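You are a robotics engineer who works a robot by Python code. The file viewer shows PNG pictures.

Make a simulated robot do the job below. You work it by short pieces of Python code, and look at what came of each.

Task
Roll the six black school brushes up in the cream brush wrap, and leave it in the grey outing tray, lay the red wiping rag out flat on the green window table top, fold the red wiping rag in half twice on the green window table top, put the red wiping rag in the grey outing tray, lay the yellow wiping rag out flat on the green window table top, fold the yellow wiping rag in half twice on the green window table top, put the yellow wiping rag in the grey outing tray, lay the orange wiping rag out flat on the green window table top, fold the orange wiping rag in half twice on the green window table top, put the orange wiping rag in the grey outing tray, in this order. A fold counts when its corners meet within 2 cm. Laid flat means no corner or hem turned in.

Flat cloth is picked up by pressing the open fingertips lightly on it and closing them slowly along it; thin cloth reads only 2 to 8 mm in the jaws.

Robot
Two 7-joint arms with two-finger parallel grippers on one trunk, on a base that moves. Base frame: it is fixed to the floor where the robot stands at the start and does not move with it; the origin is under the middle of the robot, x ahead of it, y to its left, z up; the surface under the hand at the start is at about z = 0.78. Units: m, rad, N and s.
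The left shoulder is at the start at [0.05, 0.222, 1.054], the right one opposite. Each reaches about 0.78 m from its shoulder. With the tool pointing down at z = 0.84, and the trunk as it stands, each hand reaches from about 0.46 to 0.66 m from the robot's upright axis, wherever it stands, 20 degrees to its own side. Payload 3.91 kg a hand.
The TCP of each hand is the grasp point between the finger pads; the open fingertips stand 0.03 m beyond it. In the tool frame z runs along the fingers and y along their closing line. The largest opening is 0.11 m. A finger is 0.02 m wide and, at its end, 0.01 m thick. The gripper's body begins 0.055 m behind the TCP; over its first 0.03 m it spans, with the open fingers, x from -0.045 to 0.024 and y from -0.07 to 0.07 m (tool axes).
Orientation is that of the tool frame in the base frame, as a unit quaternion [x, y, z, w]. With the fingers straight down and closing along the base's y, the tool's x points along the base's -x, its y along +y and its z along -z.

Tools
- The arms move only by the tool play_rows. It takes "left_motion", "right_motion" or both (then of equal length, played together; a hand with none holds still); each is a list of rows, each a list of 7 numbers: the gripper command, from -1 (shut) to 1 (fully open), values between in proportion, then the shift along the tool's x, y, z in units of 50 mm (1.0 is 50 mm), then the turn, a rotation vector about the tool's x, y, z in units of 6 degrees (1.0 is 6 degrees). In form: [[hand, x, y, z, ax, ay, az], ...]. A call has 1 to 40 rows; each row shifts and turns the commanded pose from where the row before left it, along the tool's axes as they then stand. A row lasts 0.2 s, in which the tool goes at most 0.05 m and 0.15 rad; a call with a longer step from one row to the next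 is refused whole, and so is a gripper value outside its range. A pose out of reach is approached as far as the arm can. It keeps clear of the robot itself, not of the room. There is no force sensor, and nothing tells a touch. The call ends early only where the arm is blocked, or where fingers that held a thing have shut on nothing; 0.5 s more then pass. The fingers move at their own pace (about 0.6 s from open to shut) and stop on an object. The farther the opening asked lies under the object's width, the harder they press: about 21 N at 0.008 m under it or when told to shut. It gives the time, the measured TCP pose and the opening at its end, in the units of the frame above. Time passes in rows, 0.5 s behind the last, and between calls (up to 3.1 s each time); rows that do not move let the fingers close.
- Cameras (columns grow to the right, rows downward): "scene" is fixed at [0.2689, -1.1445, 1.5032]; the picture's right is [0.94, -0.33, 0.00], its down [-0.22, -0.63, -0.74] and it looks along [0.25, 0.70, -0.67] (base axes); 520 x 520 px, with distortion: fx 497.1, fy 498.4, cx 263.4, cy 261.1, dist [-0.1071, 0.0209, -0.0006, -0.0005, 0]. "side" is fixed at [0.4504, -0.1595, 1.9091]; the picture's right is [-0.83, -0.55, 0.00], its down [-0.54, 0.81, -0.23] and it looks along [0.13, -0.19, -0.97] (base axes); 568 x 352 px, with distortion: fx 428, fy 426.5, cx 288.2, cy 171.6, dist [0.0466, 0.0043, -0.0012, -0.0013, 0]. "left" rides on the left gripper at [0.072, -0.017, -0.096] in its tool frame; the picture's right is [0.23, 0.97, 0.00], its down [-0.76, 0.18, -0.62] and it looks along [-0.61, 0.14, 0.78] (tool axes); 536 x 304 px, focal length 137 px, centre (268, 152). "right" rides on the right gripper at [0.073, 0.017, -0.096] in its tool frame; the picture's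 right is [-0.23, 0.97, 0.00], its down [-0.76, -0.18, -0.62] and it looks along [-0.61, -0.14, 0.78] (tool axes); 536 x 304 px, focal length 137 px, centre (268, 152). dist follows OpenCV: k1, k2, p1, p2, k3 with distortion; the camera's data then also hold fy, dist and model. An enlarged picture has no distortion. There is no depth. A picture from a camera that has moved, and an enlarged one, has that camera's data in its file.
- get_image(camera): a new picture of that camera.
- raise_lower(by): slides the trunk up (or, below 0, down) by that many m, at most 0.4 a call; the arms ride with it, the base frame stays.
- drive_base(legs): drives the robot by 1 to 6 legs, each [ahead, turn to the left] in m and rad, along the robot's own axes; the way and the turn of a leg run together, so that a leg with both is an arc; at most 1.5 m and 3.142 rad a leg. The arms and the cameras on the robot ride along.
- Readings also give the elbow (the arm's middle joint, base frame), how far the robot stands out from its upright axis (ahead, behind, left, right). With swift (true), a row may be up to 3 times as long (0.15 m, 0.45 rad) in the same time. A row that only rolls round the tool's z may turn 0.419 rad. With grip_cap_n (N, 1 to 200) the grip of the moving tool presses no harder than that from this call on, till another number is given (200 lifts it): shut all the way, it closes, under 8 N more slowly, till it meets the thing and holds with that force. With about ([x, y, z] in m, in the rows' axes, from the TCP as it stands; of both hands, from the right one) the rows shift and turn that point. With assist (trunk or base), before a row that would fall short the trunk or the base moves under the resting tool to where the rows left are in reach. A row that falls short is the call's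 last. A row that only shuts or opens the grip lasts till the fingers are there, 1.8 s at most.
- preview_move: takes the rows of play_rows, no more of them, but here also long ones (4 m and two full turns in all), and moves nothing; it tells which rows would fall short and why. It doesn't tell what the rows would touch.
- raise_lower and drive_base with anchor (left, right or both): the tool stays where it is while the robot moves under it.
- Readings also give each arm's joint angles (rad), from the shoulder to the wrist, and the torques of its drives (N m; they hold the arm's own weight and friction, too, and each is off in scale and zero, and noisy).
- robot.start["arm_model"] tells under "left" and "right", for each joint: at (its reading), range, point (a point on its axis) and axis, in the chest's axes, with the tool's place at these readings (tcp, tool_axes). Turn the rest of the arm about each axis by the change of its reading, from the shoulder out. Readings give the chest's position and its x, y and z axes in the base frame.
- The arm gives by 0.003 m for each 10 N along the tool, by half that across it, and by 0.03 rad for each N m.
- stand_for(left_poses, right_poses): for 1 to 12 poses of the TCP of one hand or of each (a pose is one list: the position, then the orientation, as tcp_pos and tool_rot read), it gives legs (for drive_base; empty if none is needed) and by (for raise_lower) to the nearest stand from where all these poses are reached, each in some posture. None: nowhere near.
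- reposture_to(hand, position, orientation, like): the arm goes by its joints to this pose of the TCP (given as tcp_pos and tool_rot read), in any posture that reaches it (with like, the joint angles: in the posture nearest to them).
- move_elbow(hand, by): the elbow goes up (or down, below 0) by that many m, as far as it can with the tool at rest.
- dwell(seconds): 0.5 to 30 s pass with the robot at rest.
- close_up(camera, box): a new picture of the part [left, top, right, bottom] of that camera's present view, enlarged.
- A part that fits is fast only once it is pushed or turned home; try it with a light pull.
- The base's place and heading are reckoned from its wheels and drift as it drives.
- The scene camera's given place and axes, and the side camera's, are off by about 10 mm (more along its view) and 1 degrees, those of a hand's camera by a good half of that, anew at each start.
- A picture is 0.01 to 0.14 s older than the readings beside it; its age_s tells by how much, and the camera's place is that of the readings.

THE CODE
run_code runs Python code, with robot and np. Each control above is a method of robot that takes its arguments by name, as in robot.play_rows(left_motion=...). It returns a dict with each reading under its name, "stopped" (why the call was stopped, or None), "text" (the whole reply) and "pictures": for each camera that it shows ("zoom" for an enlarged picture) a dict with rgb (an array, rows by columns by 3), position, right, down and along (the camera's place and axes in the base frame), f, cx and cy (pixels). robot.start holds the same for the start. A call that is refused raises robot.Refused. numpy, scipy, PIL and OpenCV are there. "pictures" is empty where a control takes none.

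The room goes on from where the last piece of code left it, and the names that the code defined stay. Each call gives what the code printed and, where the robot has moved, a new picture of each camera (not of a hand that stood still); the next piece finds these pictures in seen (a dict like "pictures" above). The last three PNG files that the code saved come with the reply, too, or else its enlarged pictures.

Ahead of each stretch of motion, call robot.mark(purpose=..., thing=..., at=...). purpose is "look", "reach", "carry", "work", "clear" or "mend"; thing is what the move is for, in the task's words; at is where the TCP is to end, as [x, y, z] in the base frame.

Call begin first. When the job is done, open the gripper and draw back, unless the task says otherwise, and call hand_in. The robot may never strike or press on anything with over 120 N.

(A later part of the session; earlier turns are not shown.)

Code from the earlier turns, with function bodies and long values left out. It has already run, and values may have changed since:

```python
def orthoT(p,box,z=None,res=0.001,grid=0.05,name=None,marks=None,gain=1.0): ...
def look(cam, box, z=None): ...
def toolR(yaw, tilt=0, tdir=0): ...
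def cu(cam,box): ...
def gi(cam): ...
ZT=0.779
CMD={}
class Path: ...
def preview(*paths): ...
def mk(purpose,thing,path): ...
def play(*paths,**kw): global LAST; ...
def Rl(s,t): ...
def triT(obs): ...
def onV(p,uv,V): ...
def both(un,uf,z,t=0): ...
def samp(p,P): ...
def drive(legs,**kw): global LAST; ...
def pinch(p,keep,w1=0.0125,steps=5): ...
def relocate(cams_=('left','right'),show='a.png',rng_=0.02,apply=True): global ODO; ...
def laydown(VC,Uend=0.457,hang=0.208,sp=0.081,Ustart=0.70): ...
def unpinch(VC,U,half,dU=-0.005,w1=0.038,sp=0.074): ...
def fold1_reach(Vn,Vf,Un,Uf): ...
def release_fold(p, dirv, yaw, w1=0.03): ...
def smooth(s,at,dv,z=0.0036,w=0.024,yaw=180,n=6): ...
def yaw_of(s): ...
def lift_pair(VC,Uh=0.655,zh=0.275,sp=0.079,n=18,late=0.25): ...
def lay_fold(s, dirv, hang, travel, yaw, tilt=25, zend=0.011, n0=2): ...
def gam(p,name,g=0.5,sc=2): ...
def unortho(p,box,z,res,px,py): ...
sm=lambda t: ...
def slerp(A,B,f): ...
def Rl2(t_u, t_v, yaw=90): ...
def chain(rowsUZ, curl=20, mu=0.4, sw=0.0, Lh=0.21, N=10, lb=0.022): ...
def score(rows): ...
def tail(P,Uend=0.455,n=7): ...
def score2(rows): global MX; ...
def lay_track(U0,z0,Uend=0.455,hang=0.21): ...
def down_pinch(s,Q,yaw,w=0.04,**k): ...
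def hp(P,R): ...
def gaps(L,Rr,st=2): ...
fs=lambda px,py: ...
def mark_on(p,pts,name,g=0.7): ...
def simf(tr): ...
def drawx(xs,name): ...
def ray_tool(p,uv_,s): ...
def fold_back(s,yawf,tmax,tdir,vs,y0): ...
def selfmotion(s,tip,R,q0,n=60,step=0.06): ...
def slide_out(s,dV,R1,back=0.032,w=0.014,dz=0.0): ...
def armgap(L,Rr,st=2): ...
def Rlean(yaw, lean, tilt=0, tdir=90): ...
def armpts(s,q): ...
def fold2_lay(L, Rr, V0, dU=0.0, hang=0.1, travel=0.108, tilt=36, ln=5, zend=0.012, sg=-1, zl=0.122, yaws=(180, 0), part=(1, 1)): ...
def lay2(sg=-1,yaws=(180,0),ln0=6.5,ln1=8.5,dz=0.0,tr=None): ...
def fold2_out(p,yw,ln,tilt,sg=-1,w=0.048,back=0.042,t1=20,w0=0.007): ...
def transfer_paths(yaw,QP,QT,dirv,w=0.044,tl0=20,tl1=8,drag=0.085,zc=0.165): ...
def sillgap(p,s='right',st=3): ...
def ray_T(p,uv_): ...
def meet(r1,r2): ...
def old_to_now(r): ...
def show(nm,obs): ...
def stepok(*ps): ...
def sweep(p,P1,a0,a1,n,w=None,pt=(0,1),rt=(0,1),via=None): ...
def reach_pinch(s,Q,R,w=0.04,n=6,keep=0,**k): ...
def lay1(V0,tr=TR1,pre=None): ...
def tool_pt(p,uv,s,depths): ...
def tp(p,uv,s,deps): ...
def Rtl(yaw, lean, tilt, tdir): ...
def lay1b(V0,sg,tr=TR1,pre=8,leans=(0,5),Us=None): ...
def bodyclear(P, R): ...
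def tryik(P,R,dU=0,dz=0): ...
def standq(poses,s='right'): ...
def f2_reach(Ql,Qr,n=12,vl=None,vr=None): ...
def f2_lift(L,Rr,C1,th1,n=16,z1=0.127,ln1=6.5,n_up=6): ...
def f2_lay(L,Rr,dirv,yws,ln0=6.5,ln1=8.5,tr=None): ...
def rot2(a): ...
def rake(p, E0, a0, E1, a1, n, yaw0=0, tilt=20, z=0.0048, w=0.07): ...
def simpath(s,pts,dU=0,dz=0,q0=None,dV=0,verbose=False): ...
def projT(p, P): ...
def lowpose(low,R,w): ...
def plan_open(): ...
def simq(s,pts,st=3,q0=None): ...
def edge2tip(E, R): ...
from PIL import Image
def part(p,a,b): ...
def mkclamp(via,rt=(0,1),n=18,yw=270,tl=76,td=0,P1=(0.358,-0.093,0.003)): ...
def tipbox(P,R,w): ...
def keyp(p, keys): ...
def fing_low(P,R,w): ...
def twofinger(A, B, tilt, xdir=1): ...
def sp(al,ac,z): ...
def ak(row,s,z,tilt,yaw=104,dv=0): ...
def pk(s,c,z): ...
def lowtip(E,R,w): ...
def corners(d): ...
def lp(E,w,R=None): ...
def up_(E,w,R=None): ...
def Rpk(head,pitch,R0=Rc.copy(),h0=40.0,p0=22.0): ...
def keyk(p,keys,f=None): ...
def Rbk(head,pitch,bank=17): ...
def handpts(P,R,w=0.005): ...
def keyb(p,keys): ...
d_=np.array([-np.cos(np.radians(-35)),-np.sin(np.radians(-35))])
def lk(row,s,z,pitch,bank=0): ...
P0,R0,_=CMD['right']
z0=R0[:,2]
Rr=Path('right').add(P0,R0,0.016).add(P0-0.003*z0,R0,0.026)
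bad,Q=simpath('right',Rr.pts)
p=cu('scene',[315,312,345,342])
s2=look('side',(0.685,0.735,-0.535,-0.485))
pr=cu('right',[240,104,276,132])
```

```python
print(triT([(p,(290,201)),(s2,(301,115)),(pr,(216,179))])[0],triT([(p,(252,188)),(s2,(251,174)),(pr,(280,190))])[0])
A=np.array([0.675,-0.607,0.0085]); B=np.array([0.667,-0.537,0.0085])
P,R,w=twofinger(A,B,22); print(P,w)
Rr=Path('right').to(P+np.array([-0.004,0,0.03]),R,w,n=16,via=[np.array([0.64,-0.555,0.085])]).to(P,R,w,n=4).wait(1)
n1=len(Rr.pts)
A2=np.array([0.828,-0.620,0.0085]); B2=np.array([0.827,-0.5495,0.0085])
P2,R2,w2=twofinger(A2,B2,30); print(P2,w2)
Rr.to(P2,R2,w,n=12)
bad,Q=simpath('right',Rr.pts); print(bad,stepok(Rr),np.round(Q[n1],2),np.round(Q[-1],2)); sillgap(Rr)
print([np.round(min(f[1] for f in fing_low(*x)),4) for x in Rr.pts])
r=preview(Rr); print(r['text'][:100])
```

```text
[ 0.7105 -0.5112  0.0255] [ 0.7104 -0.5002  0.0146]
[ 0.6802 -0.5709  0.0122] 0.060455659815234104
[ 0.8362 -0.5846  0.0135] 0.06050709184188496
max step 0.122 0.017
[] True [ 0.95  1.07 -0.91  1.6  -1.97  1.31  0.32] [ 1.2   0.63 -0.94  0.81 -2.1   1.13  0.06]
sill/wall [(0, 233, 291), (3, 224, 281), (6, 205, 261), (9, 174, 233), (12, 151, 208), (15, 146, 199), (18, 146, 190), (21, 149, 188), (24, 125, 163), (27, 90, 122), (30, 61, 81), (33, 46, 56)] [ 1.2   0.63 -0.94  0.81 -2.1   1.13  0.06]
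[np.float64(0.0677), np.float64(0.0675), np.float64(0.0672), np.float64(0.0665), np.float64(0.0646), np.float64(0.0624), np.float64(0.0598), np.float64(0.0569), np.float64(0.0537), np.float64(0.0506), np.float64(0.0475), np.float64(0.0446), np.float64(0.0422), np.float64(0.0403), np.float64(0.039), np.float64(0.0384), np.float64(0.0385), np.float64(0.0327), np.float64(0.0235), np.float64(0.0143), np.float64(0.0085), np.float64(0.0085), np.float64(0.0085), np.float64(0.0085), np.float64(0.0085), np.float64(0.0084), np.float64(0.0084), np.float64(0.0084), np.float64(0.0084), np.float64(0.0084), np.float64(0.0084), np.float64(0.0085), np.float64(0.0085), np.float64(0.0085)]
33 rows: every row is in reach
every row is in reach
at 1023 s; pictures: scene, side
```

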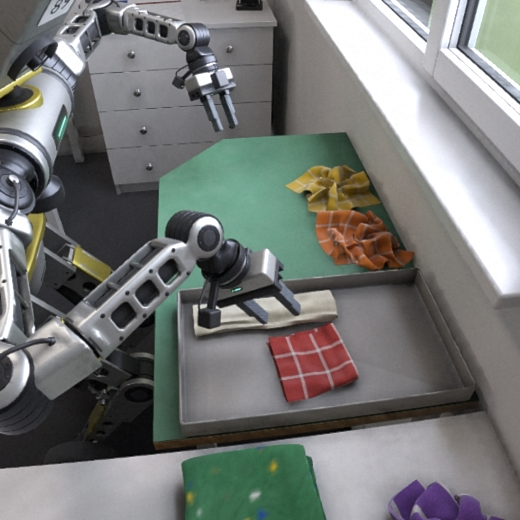

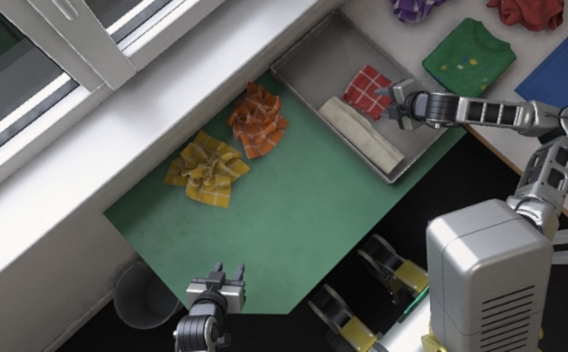

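```python
Rall=Rr; R1=part(Rall,0,n1)
mk('reach','red wiping rag',R1); play(R1)
p=cu('scene',[255,305,365,415]); Image.fromarray(p['rgb']).save('c.png')
```

```text
right tip [ 0.6781 -0.5706  0.0127] err mm [-2.1  0.4  0.4] rot err [ 0.2 -0.  -0.1] w 0.0589 q [ 0.92  1.09 -0.88  1.64 -1.97  1.32  0.33] tq [9.39, 4.5, 5.97, 2.12]
at 1028 s; pictures: scene, right, side, c.png
```

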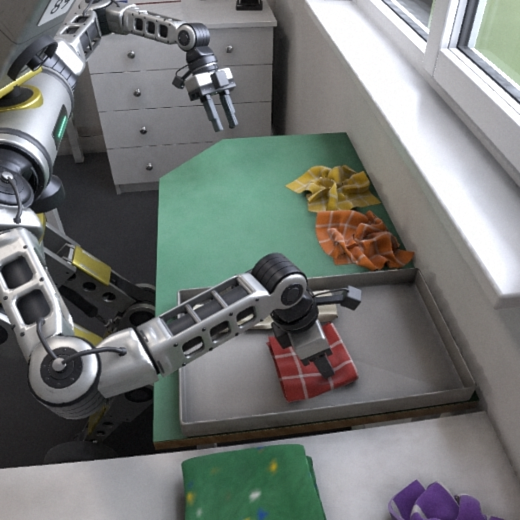

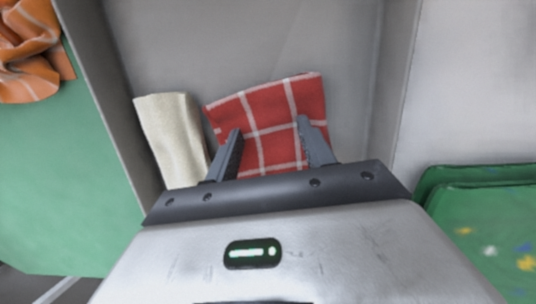

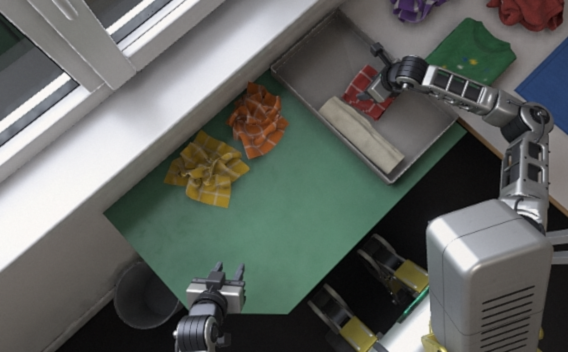

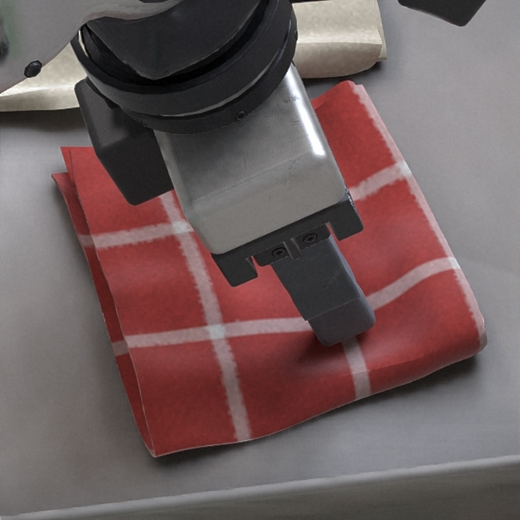

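```python
dz=np.array([0,0,-0.0007])
Rr=Path('right').add(P+dz,R,w).to(P2+dz+np.array([-0.002,0,0]),R2,w,n=13).wait(1)
mk('carry','red wiping rag',Rr); play(Rr)
p=cu('scene',[325,290,475,410]); Image.fromarray(p['rgb']).save('c.png')
```

```text
right tip [ 0.8317 -0.5839  0.0134] err mm [-2.4  0.7  0.6] rot err [ 0.  -0.   0.1] w 0.0589 q [ 1.18  0.64 -0.92  0.85 -2.11  1.14  0.08] tq [13.7, 2.78, 3.62, 3.26]
at 1031 s; pictures: scene, right, side, c.png
```

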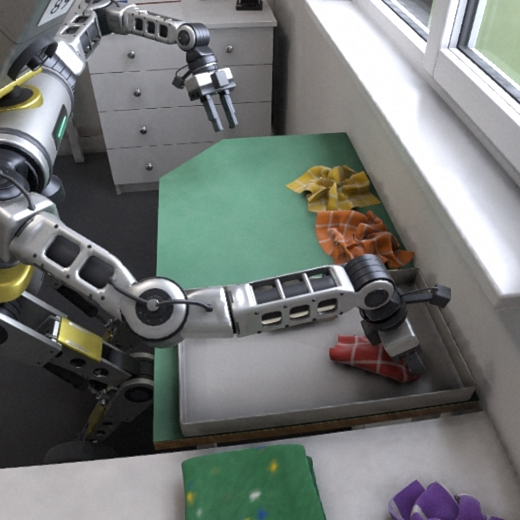

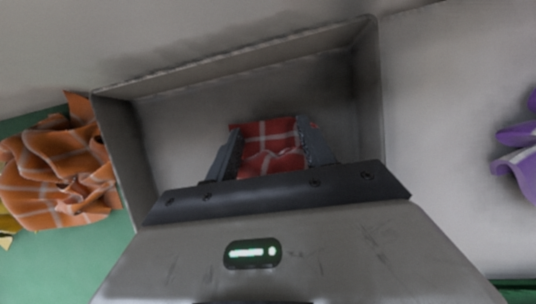

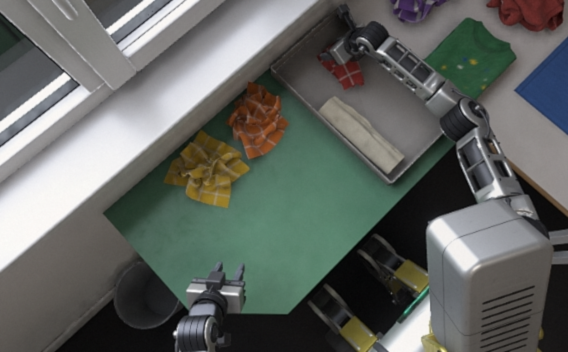

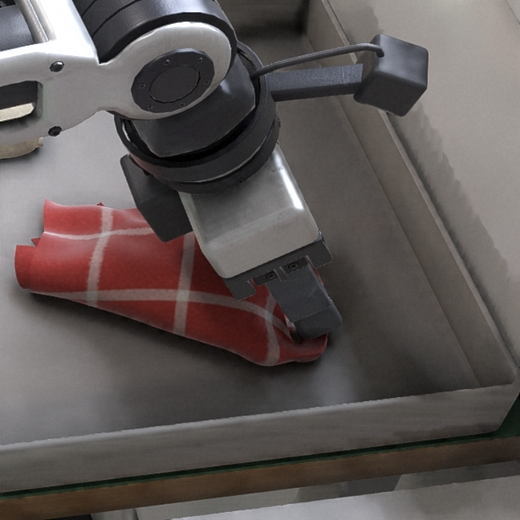

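```python
p=cu('scene',[322,315,432,395]); gam(p,'a.png',0.7,1)
s2=look('side',(0.68,0.90,-0.68,-0.46)); gam(s2,'b.png',0.7,1)
pr=cu('right',[200,90,340,190]); gam(pr,'c.png',0.55,1)
```

```text
at 1031 s; pictures: a.png, b.png, c.png
```

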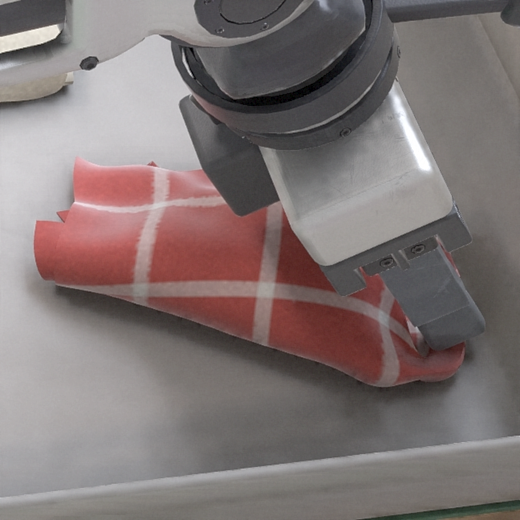

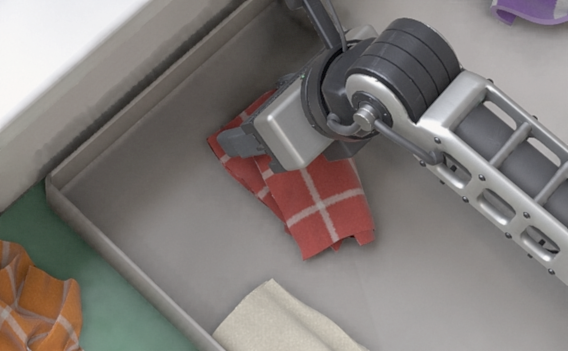

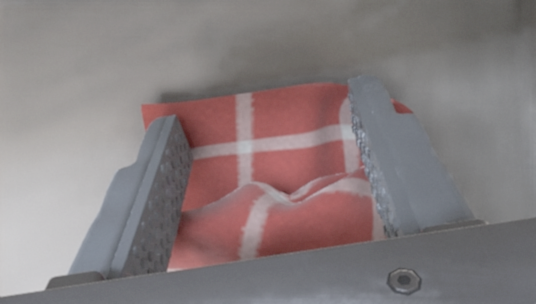

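```python
P0,R0,w0=CMD['right']
Rr=Path('right').to(P0+np.array([0.002,0,0.02]),R0,w0,n=3).to(P0+np.array([-0.03,0,0.06]),R0,w0,n=3)
sweep(Rr,np.array([0.665,-0.60,0.13]),(0,30,0),(0,40,0),6,w=w0)
print(stepok(Rr),simpath('right',Rr.pts)[0]); sillgap(Rr)
mk('mend','red wiping rag',Rr); play(Rr)
p=cu('scene',[322,305,452,405]); gam(p,'a.png',0.7,1)
s2=look('side',(0.68,0.90,-0.68,-0.46)); orthoT(s2,(0.68,0.90,-0.68,-0.46),z=ZT+0.012,res=0.0004,grid=0.02,name='b.png',gain=1.3)
pr=cu('right',[190,10,350,130]); gam(pr,'c.png',0.6,1)
```

```text
max step 0.035 0.037
True []
sill/wall [(0, 48, 58), (3, 31, 56), (6, 32, 88), (9, 109, 171), (12, 191, 253)] [ 0.92  1.37 -0.75  1.92 -1.96  1.17  0.53]
right tip [ 0.663  -0.5999  0.1298] err mm [-2.   0.1 -0.2] rot err [ 0.  -0.1 -0.1] w 0.0589 q [ 0.92  1.38 -0.75  1.93 -1.96  1.16  0.54] tq [7.91, 6.31, 6.73, 1.23]
at 1034 s; pictures: scene, right, side, a.png, b.png, c.png
```

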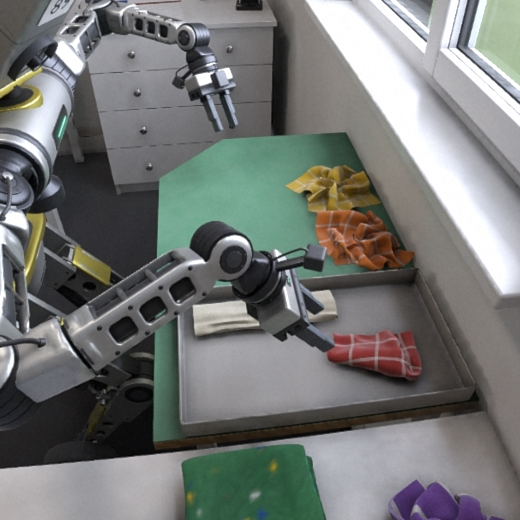

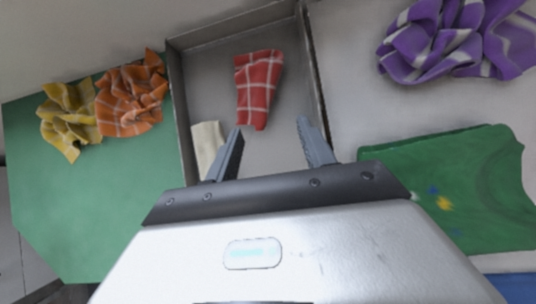

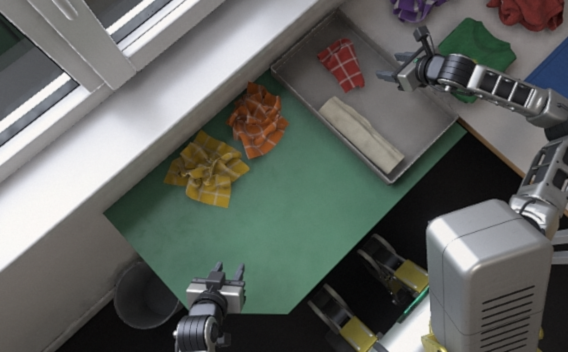

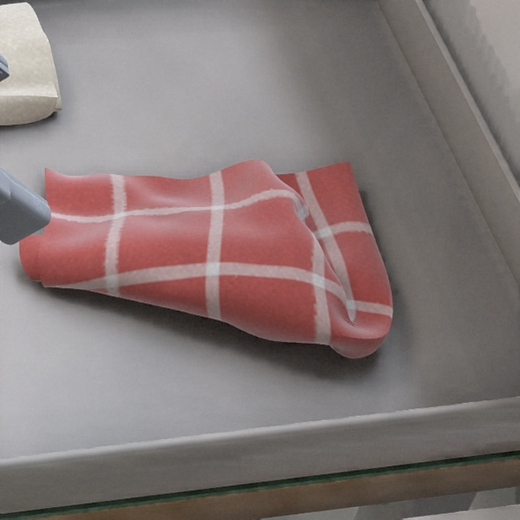

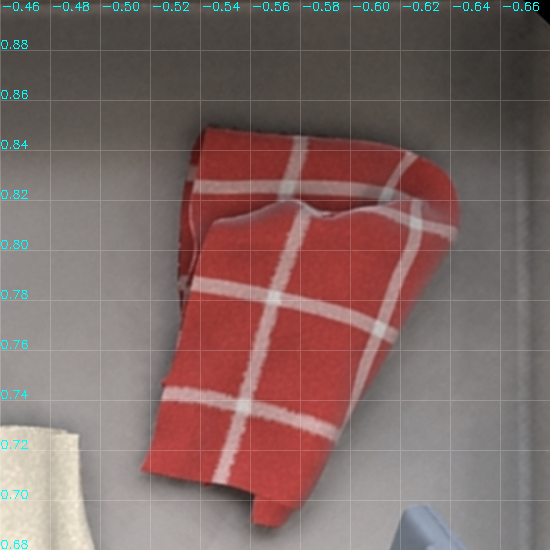

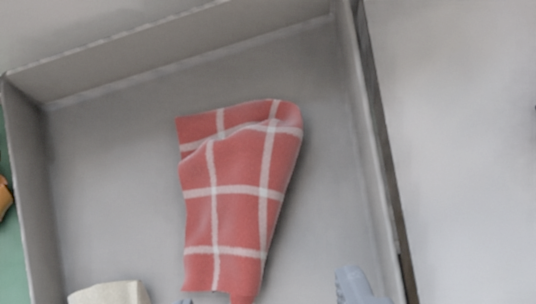

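```python
p=cu('scene',[324,326,364,366]); gam(p,'a.png',0.6,1)
s2=look('side',(0.68,0.77,-0.60,-0.50)); gam(s2,'b.png',0.6,1)
pr=cu('right',[226,96,286,136]); gam(pr,'c.png',0.6,1)
```

```text
at 1034 s; pictures: a.png, b.png, c.png
```

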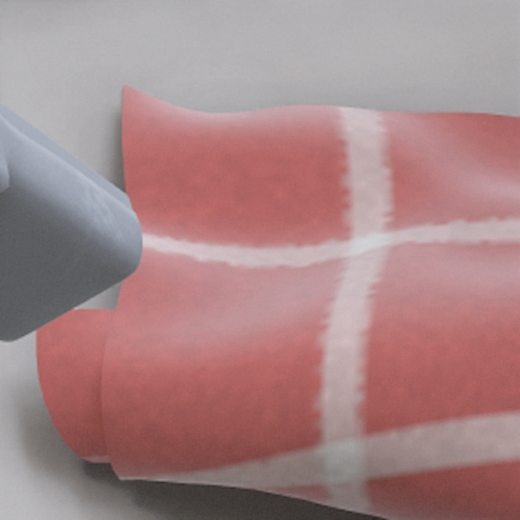

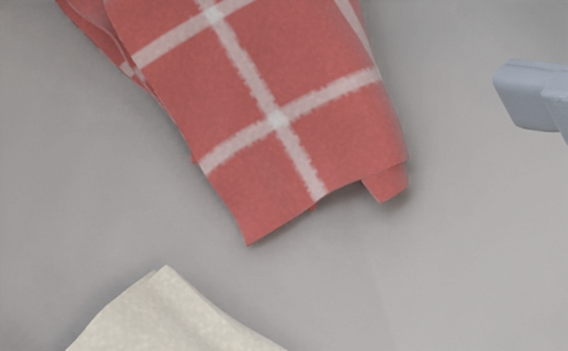

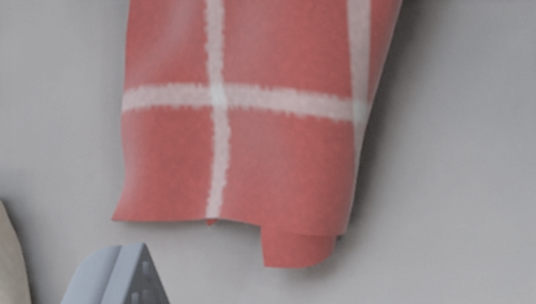

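```python
for nm,o in [('c1',[(p,(125,87)),(s2,(248,246)),(pr,(112,220))]),('edge stripe',[(s2,(318,199)),(pr,(213,218))]),('hem stripe',[(p,(361,107)),(s2,(203,168)),(pr,(122,101))]),('x',[(p,(367,242)),(s2,(275,120)),(pr,(218,95))]),('tab',[(p,(37,312)),(s2,(381,204)),(pr,(264,266))]),('tip2',[(s2,(311,211)),(pr,(211,226))]),('edge right',[(p,(120,478)),(s2,(409,162)),(pr,(346,233))])]:
    print(nm,triT(o))
```

```text
c1 (array([ 0.7128, -0.5183,  0.007 ]), array([0.0005, 0.0002, 0.0007]))
edge stripe (array([ 0.707 , -0.5469,  0.01  ]), array([0.0009, 0.0009]))
hem stripe (array([ 0.7436, -0.527 ,  0.0087]), array([0.0005, 0.0002, 0.0006]))
x (array([ 0.7367, -0.5548,  0.016 ]), array([0.0003, 0.0007, 0.0008]))
tab (array([ 0.6904, -0.5594,  0.0148]), array([0.0005, 0.0002, 0.0007]))
tip2 (array([ 0.7066, -0.5445,  0.0042]), array([0.001, 0.001]))
edge right (array([ 0.6966, -0.5811,  0.0073]), array([0.0012, 0.0002, 0.001 ]))
at 1034 s; pictures: none, as the robot has not moved
```

```python
c1=np.array([0.7128,-0.5183]); e_=np.array([0.962,-0.272]); m_=np.array([-0.272,-0.962])
def hm(al,ac,z): return np.r_[c1+al*e_+ac*m_,z]
A=hm(0.001,0.009,0.003); B=hm(0.040,0.009,0.0042)
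P,R,w=twofinger(A,B,0); print(P,w,np.round(R,2))
Rr=Path('right').to(P+np.array([0,0,0.03]),R,w,n=14,via=[np.array([0.715,-0.55,0.10])]).to(P+np.array([0,0,0.014]),R,w,n=2)
bad,Q=simpath('right',Rr.pts); print(bad,stepok(Rr),np.round(Q[-1],2)); sillgap(Rr)
r=preview(Rr); print(r['text'][:100])
if 'every row' in r['text']:
    mk('mend','red wiping rag',Rr); play(Rr)
    p=cu('scene',[318,312,378,372]); gam(p,'a.png',0.7,1)
    pr=cu('right',[210,85,330,165]); gam(pr,'c.png',0.6,1)
```

```text
[ 0.7301 -0.5325  0.0036] 0.029007306853972813 [[ 0.27  0.96  0.03]
 [ 0.96 -0.27 -0.01]
 [ 0.    0.03 -1.  ]]
max step 0.103 0.013
[] True [ 1.29  0.64 -1.1   0.98 -1.94  1.66 -1.03]
sill/wall [(0, 191, 253), (3, 152, 214), (6, 112, 174), (9, 86, 144), (12, 79, 129), (15, 87, 118), (16, 87, 118)] [ 1.29  0.64 -1.1   0.98 -1.94  1.66 -1.03]
16 rows: every row is in reach
every row is in reach
right tip [ 0.7279 -0.5325  0.017 ] err mm [-2.1  0.1 -0.6] rot err [0.1 0.1 0.2] w 0.0279 q [ 1.29  0.65 -1.1   1.   -1.94  1.67 -1.02] tq [14.97, 2.06, 5.2, 2.92]
at 1038 s; pictures: scene, right, side, a.png, c.png
```

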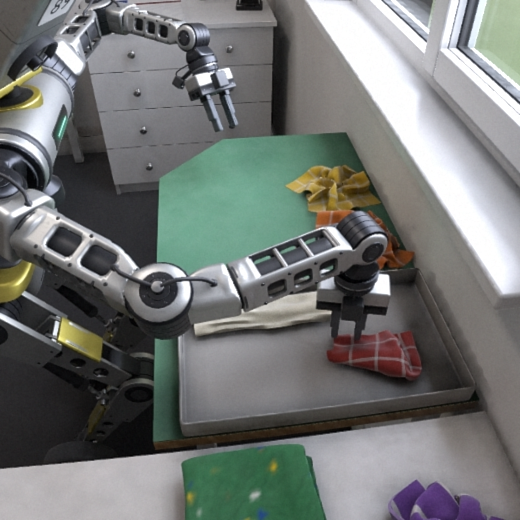

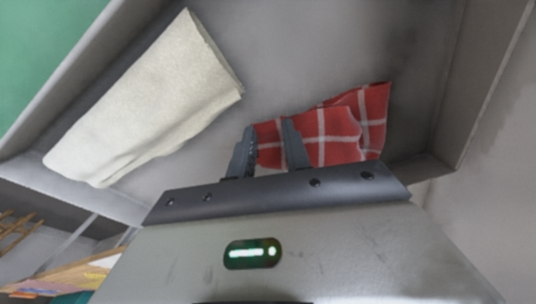

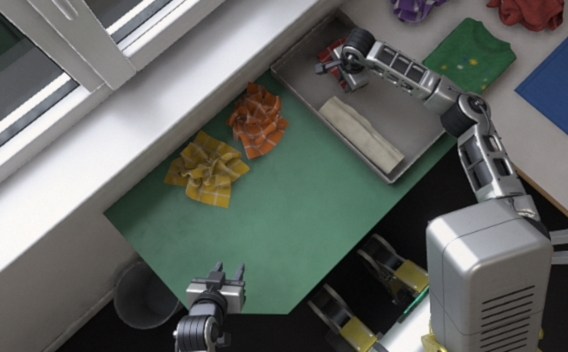

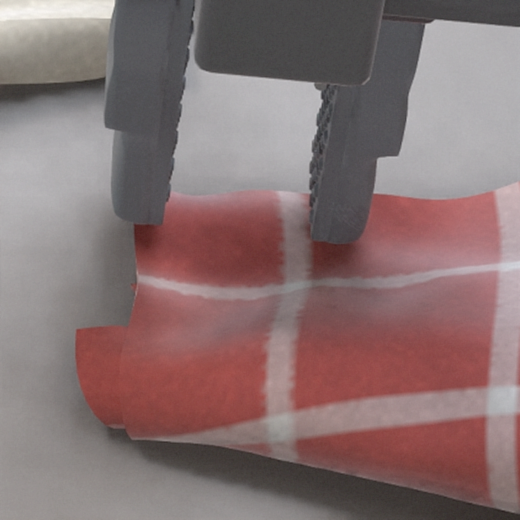

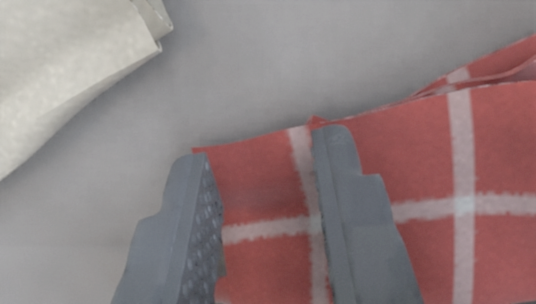

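```python
P1=P+np.array([0.0012,0,0]); e3=np.r_[e_,0]
Rr=Path('right').to(P1,R,w,n=3).wait(1)
for w_ in (0.025,0.021,0.017,0.013): Rr.add(P1+(w-w_)/2*e3,R,w_)
P2=P1+(w-0.008)/2*e3
Rr.add(P2,R,0.0).wait(2).to(P2+np.array([0.002,0,0.035]),R,0.0,n=4)
mk('mend','red wiping rag',Rr); play(Rr)
p=cu('scene',[318,305,388,375]); gam(p,'a.png',0.7,1)
pr=cu('right',[200,75,340,175]); gam(pr,'c.png',0.6,1)
```

```text
right tip [ 0.7413 -0.5347  0.0387] err mm [-2.1  0.7  0.1] rot err [-0.2  0.   0.2] w 0.0 q [ 1.35  0.6  -1.11  0.89 -1.94  1.69 -1.07] tq [15.78, 0.97, 4.58, 2.02]
at 1041 s; pictures: scene, right, side, a.png, c.png
```

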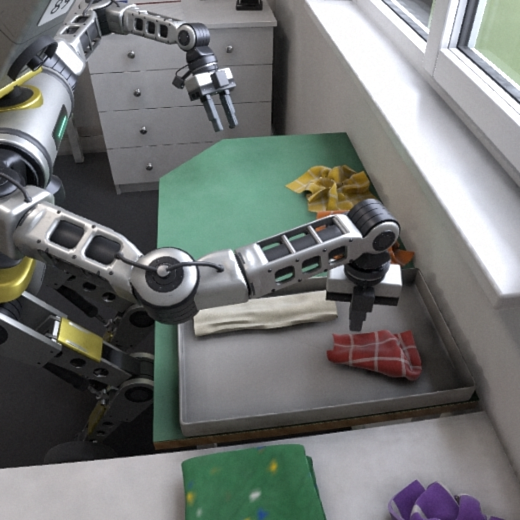

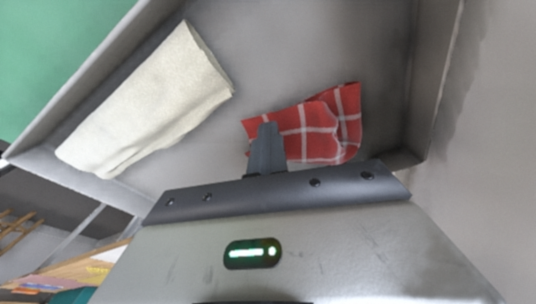

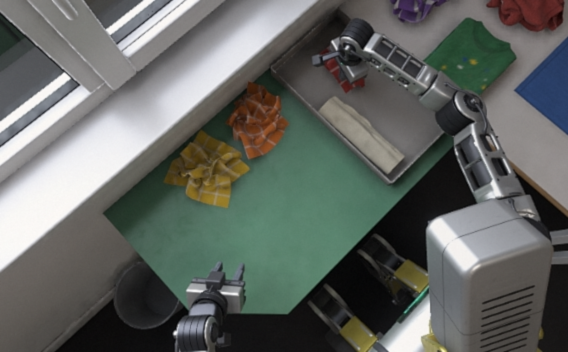

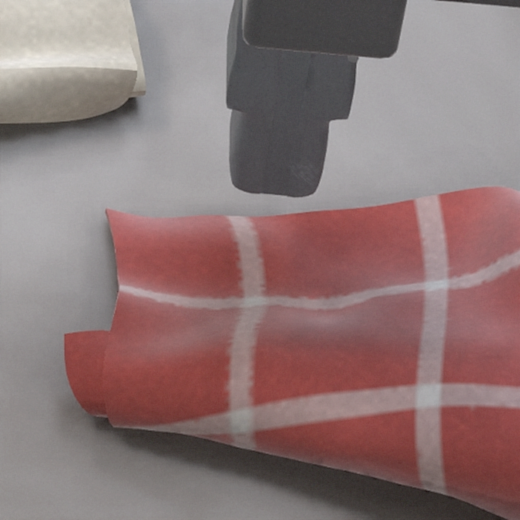

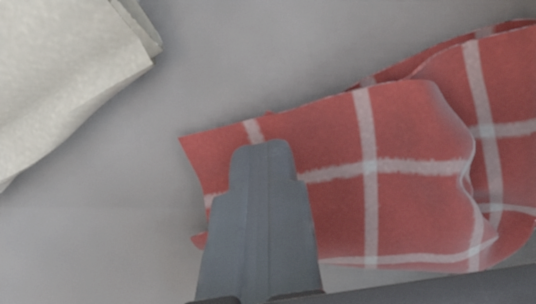

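```python
A=hm(0.0045,0.009,0.0003); B=hm(0.043,0.009,0.0042)
P,R,w=twofinger(A,B,0); P1=P+np.array([0.0015,0,0]); print(w)
Rr=Path('right').to(P1+np.array([0,0,0.02]),R,w,n=3).to(P1,R,w,n=3).wait(2)
mk('mend','red wiping rag',Rr); play(Rr)
yv=R[:,1]*np.sign(R[:,1]@e3)
Rr=Path('right')
for w_ in (0.024,0.020,0.016): Rr.add(P1+(w-w_)/2*e3,R,w_)
Rr.wait(1); play(Rr)
p=cu('scene',[318,312,378,372]); gam(p,'a.png',0.7,1)
pr=cu('right',[210,85,330,165]); gam(pr,'c.png',0.6,1)
```

```text
0.028686071821781026
right tip [ 0.7327 -0.5331  0.0089] err mm [-2.   0.4  6.7] rot err [ 0.2  0.2 -0.1] w 0.0288 q [ 1.26  0.68 -1.11  1.07 -1.96  1.59 -0.98] tq [9.49, 0.19, 2.36, 0.89]
right tip [ 0.7366 -0.5333  0.0083] err mm [-4.2  1.9  6.1] rot err [ 0.2  0.2 -0.1] w 0.0161 q [ 1.26  0.66 -1.11  1.03 -1.96  1.59 -1.  ] tq [10.81, 1.26, 3.03, 0.43]
at 1044 s; pictures: scene, right, side, a.png, c.png
```

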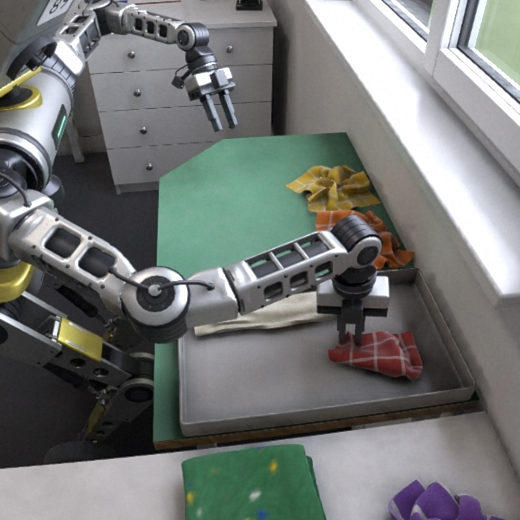

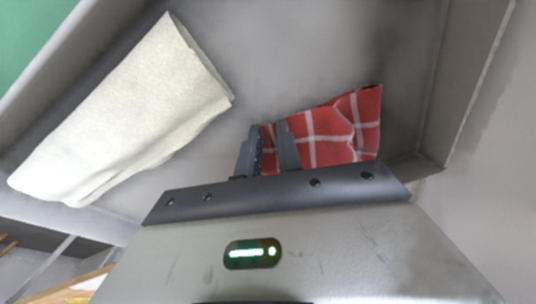

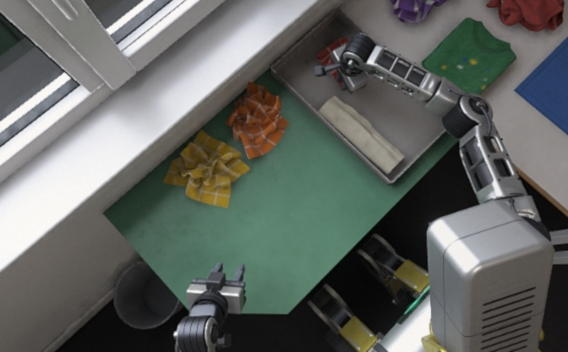

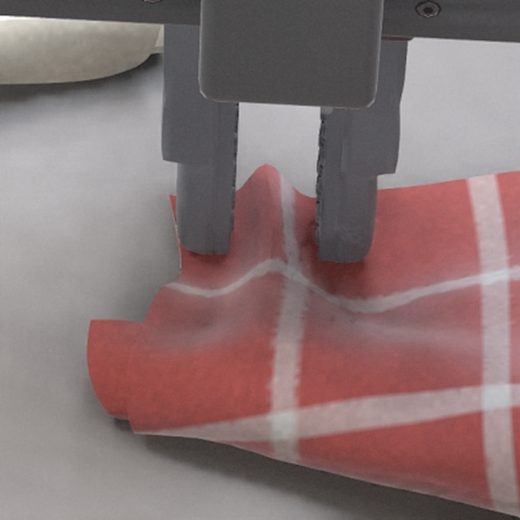

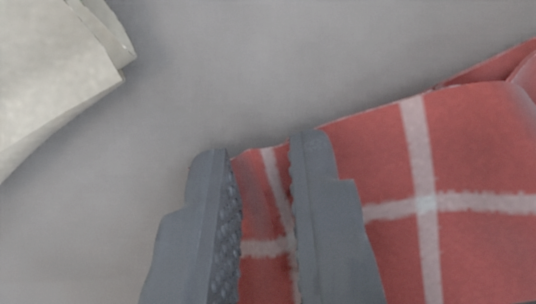

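```python
Pc_=CMD['right'][0]
Rr=Path('right').add(Pc_+np.array([0,0,0.003]),R,0.0125).add(Pc_+np.array([0.001,0,0.0035]),R,0.0).wait(2).to(Pc_+np.array([0.003,0,0.045]),R,0.0,n=4)
mk('mend','red wiping rag',Rr); play(Rr)
p=cu('scene',[313,300,393,380]); gam(p,'a.png',0.7,1)
pr=cu('right',[200,75,340,175]); gam(pr,'c.png',0.6,1)
```

```text
right tip [ 0.742  -0.5351  0.0462] err mm [-1.8  0.1 -1.1] rot err [ 0.1 -0.2 -0.1] w 0.0025 q [ 1.34  0.66 -1.1   1.02 -1.95  1.65 -1.  ] tq [15.65, 1.38, 5.11, 2.32]
at 1046 s; pictures: scene, right, side, a.png, c.png
```

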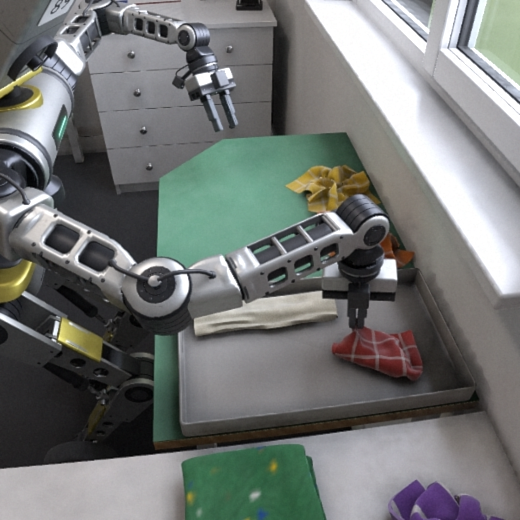

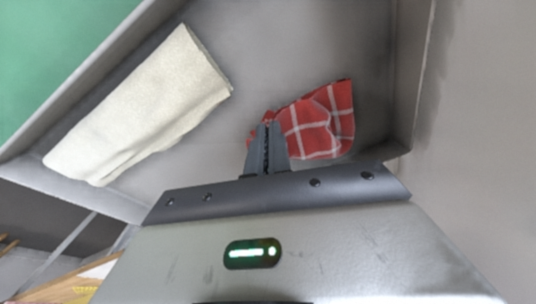

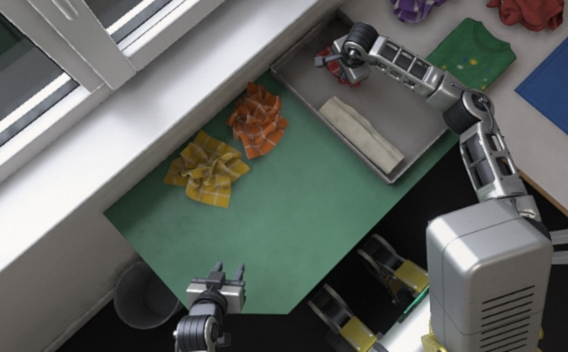

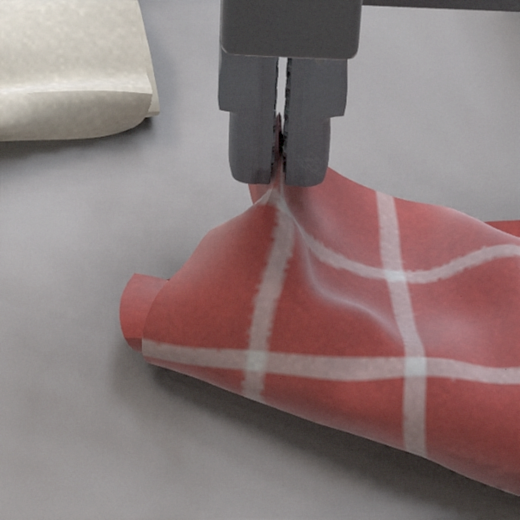

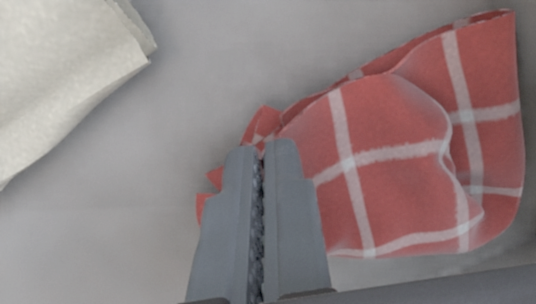

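```python
P0,R0,_=CMD['right']
Rr=Path('right').to(P0+np.array([-0.002,-0.004,0.03]),toolR(74,2,0),0.0,n=2)
keyp(Rr,[(0,P0[0]-0.002,P0[1]-0.004,P0[2]+0.03,74,2,0,0),(4,0.725,-0.55,0.16,80,14,0,0),(8,0.69,-0.55,0.26,92,28,5,0),(13,0.655,-0.53,0.375,108,42,12,0),(17,0.63,-0.45,0.40,122,47,20,0),(24,0.61,-0.25,0.39,140,48,30,0)])
bad,Q=simpath('right',Rr.pts); print(bad,stepok(Rr),np.round(Q[-1],2),np.round(np.abs(np.array(Q)).max(0),2)); sillgap(Rr)
L=Path('left').wait(len(Rr.pts)-1); armgap(L,Rr,5)
r=preview(Rr); print(r['text'][:100])
```

```text
max step 0.085 0.033
[] True [ 1.83  0.49 -0.9   1.82 -1.77  1.71 -1.15] [1.83 1.   1.11 1.85 1.95 1.8  1.35]
sill/wall [(0, 73, 111), (3, 56, 114), (6, 83, 145), (9, 146, 193), (12, 222, 231), (15, 289, 263), (18, 317, 289), (21, 324, 304), (24, 325, 314), (26, 321, 318)] [ 1.83  0.49 -0.9   1.82 -1.77  1.71 -1.15]
(0, 484, (0.22)) (5, 493, (0.21)) (10, 497, (0.21)) (15, 522, (0.21)) (20, 460, (0.25)) (25, 348, (0.25)) (26, 321, (0.25))
[ 2.13  1.34 -2.09  2.08  1.93 -0.96 -0.17] [ 1.83  0.49 -0.9   1.82 -1.77  1.71 -1.15]
26 rows: every row is in reach
every row is in reach
at 1046 s; pictures: scene, side
```

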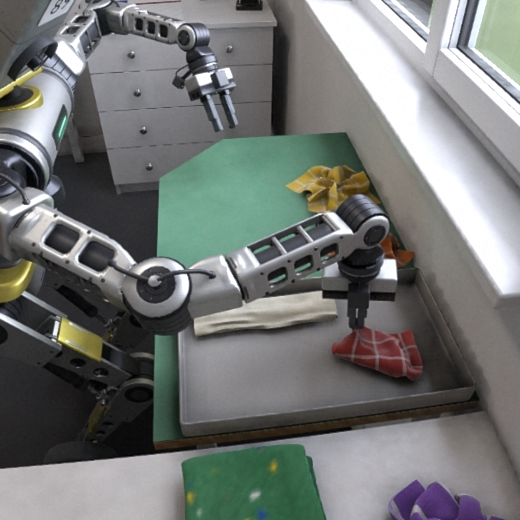

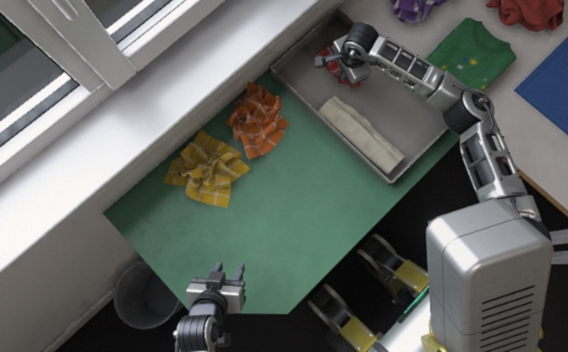

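```python
mk('mend','red wiping rag',Rr); play(Rr)
p=cu('scene',[170,20,380,230]); gam(p,'a.png',0.8,1)
gam(gi('right'),'c.png',0.7,2); gam(gi('left'),'b.png',0.7,2)
```

```text
right tip [ 0.6087 -0.2496  0.3893] err mm [-1.3  0.4 -0.7] rot err [ 0.3  0.1 -0.1] w 0.0025 q [ 1.83  0.49 -0.9   1.83 -1.77  1.7  -1.14] tq [11.06, 0.12, 5.07, -0.82]
at 1052 s; pictures: scene, right, side, a.png, c.png, b.png
```

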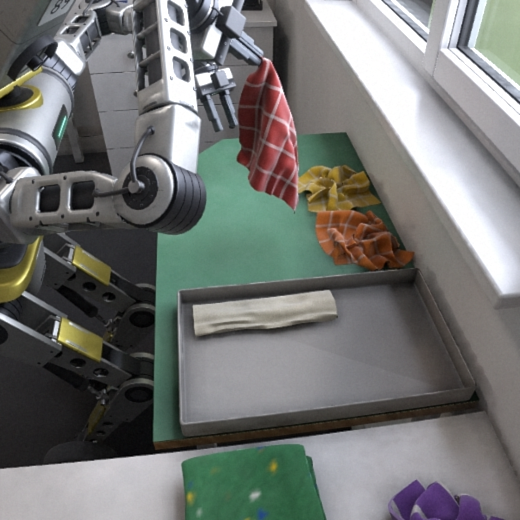

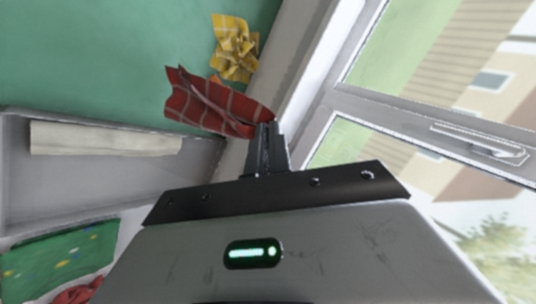

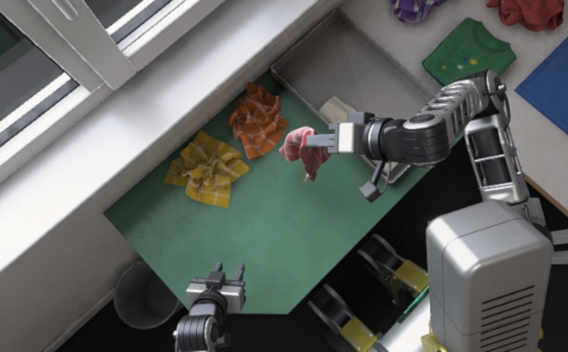

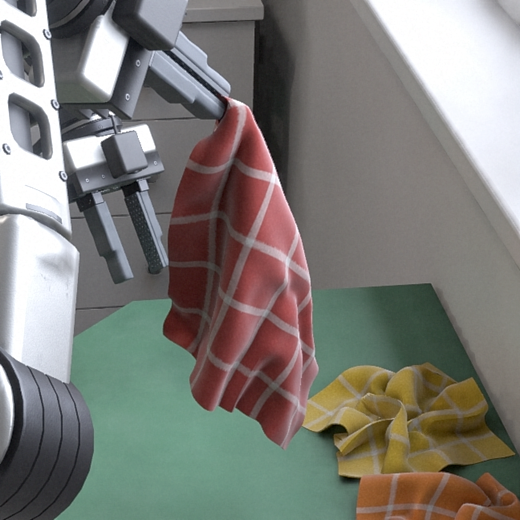

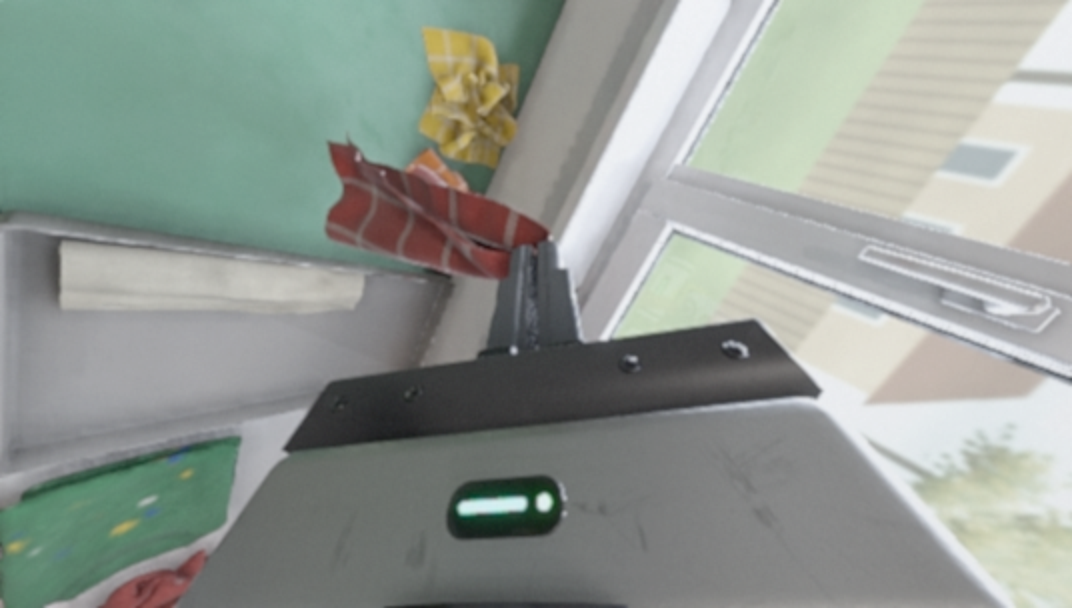

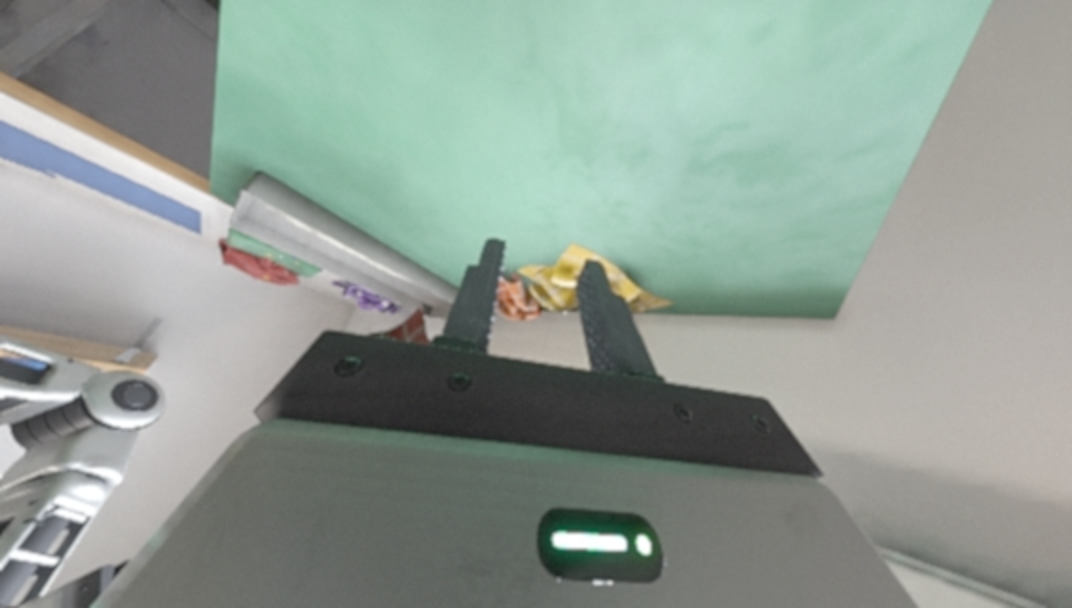

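```python
pr=cu('right',[150,55,290,145]); gam(pr,'c.png',0.6,1)
s2=cu('side',[268,120,348,190]); gam(s2,'b.png',0.8,1)
p=cu('scene',[225,110,305,190]); gam(p,'a.png',0.7,1)
```

```text
at 1055 s; pictures: c.png, b.png, a.png
```

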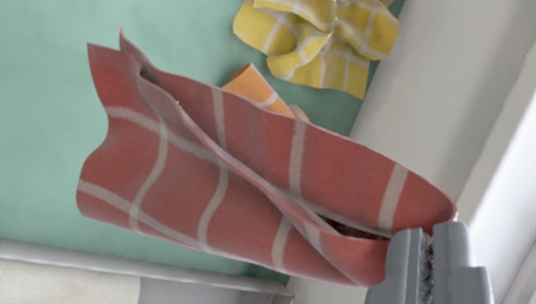

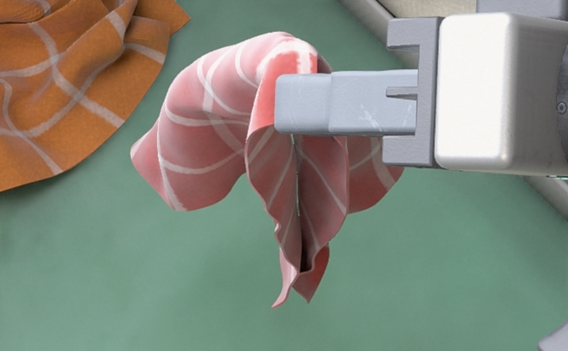

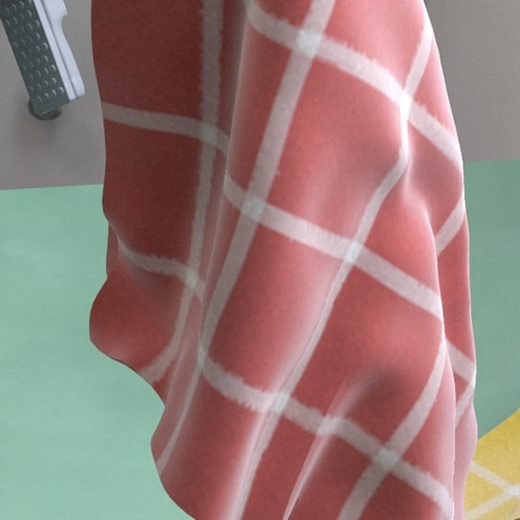

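```python
c2=triT([(s2,(272,306)),(pr,(122,27))]); c4=triT([(s2,(309,303)),(pr,(87,43))]); print(c2,c4)
print('c2 hem',triT([(s2,(283,275)),(pr,(140,55))]), triT([(s2,(276,225)),(pr,(217,88))]))
print('c4 side',triT([(s2,(328,247)),(pr,(107,115))]))
print('scene c4',projT(p,c4[0]),projT(p,c2[0]))
print(CMD['left'][0])
```

```text
(array([ 0.5855, -0.2271,  0.1936]), array([0.0002, 0.0002])) (array([ 0.5755, -0.2407,  0.1907]), array([0.0003, 0.0003]))
c2 hem (array([ 0.5891, -0.236 ,  0.2116]), array([0.0012, 0.0012])) (array([ 0.5984, -0.2362,  0.2647]), array([0.0036, 0.0036]))
c4 side (array([ 0.5881, -0.2657,  0.1953]), array([0.002, 0.002]))
scene c4 [ 87.936  339.2367] [117.1799 303.5831]
[0.5705 0.0209 0.1185]
at 1055 s; pictures: none, as the robot has not moved
```

```python
Rr=Path('right'); sweep(Rr,np.array([0.62,-0.26,0.36]),(140,48,30),(180,38,0),11,w=0.0)
L=Path('left'); sweep(L,np.array([0.545,-0.10,0.19]),(135,35,-60),(200,58,-70),11,w=0.03)
print(stepok(L,Rr)); b,Q=simpath('right',Rr.pts); print(b,np.round(Q[-1],2)); b,Q=simpath('left',L.pts); print(b,np.round(Q[-1],2)); armgap(L,Rr,3)
r=preview(L,Rr); print(r['text'][:100])
if 'every row' in r['text']:
    mk('mend','red wiping rag',L); play(L,Rr)
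    p=cu('scene',[190,40,380,230]); gam(p,'a.png',0.8,1)
    gam(gi('right'),'c.png',0.7,2); gam(gi('left'),'b.png',0.7,2)
```

```text
max step 0.142 0.018
True
[] [ 1.99  0.35 -1.16  1.67 -1.78  1.91 -1.9 ]
[] [ 2.16  1.25 -2.08  2.24  2.21 -0.56  1.  ]
(0, 321, (0.25)) (3, 285, (0.27)) (6, 234, (0.27)) (9, 192, (0.28)) (11, 177, (0.29))
[ 2.16  1.25 -2.08  2.24  2.21 -0.56  1.  ] [ 1.99  0.35 -1.16  1.67 -1.78  1.91 -1.9 ]
11 rows: every row is in reach
every row is in reach
left tip [ 0.5445 -0.0991  0.1897] err mm [-0.5  0.9 -0.3] rot err [-0.  -0.1 -0.1] w 0.0316 q [ 2.14  1.26 -2.07  2.24  2.2  -0.56  1.01] tq [7.14, -3.31, 5.34, -0.67]
right tip [ 0.6183 -0.2595  0.3597] err mm [-1.7  0.5 -0.3] rot err [-0.  -0.1 -0.2] w 0.0022 q [ 2.15  0.4  -1.36  1.68 -1.63  1.75 -1.87] tq [10.97, 1.06, 5.48, -2.11]
at 1059 s; pictures: scene, right, left, side, a.png, c.png, b.png
```

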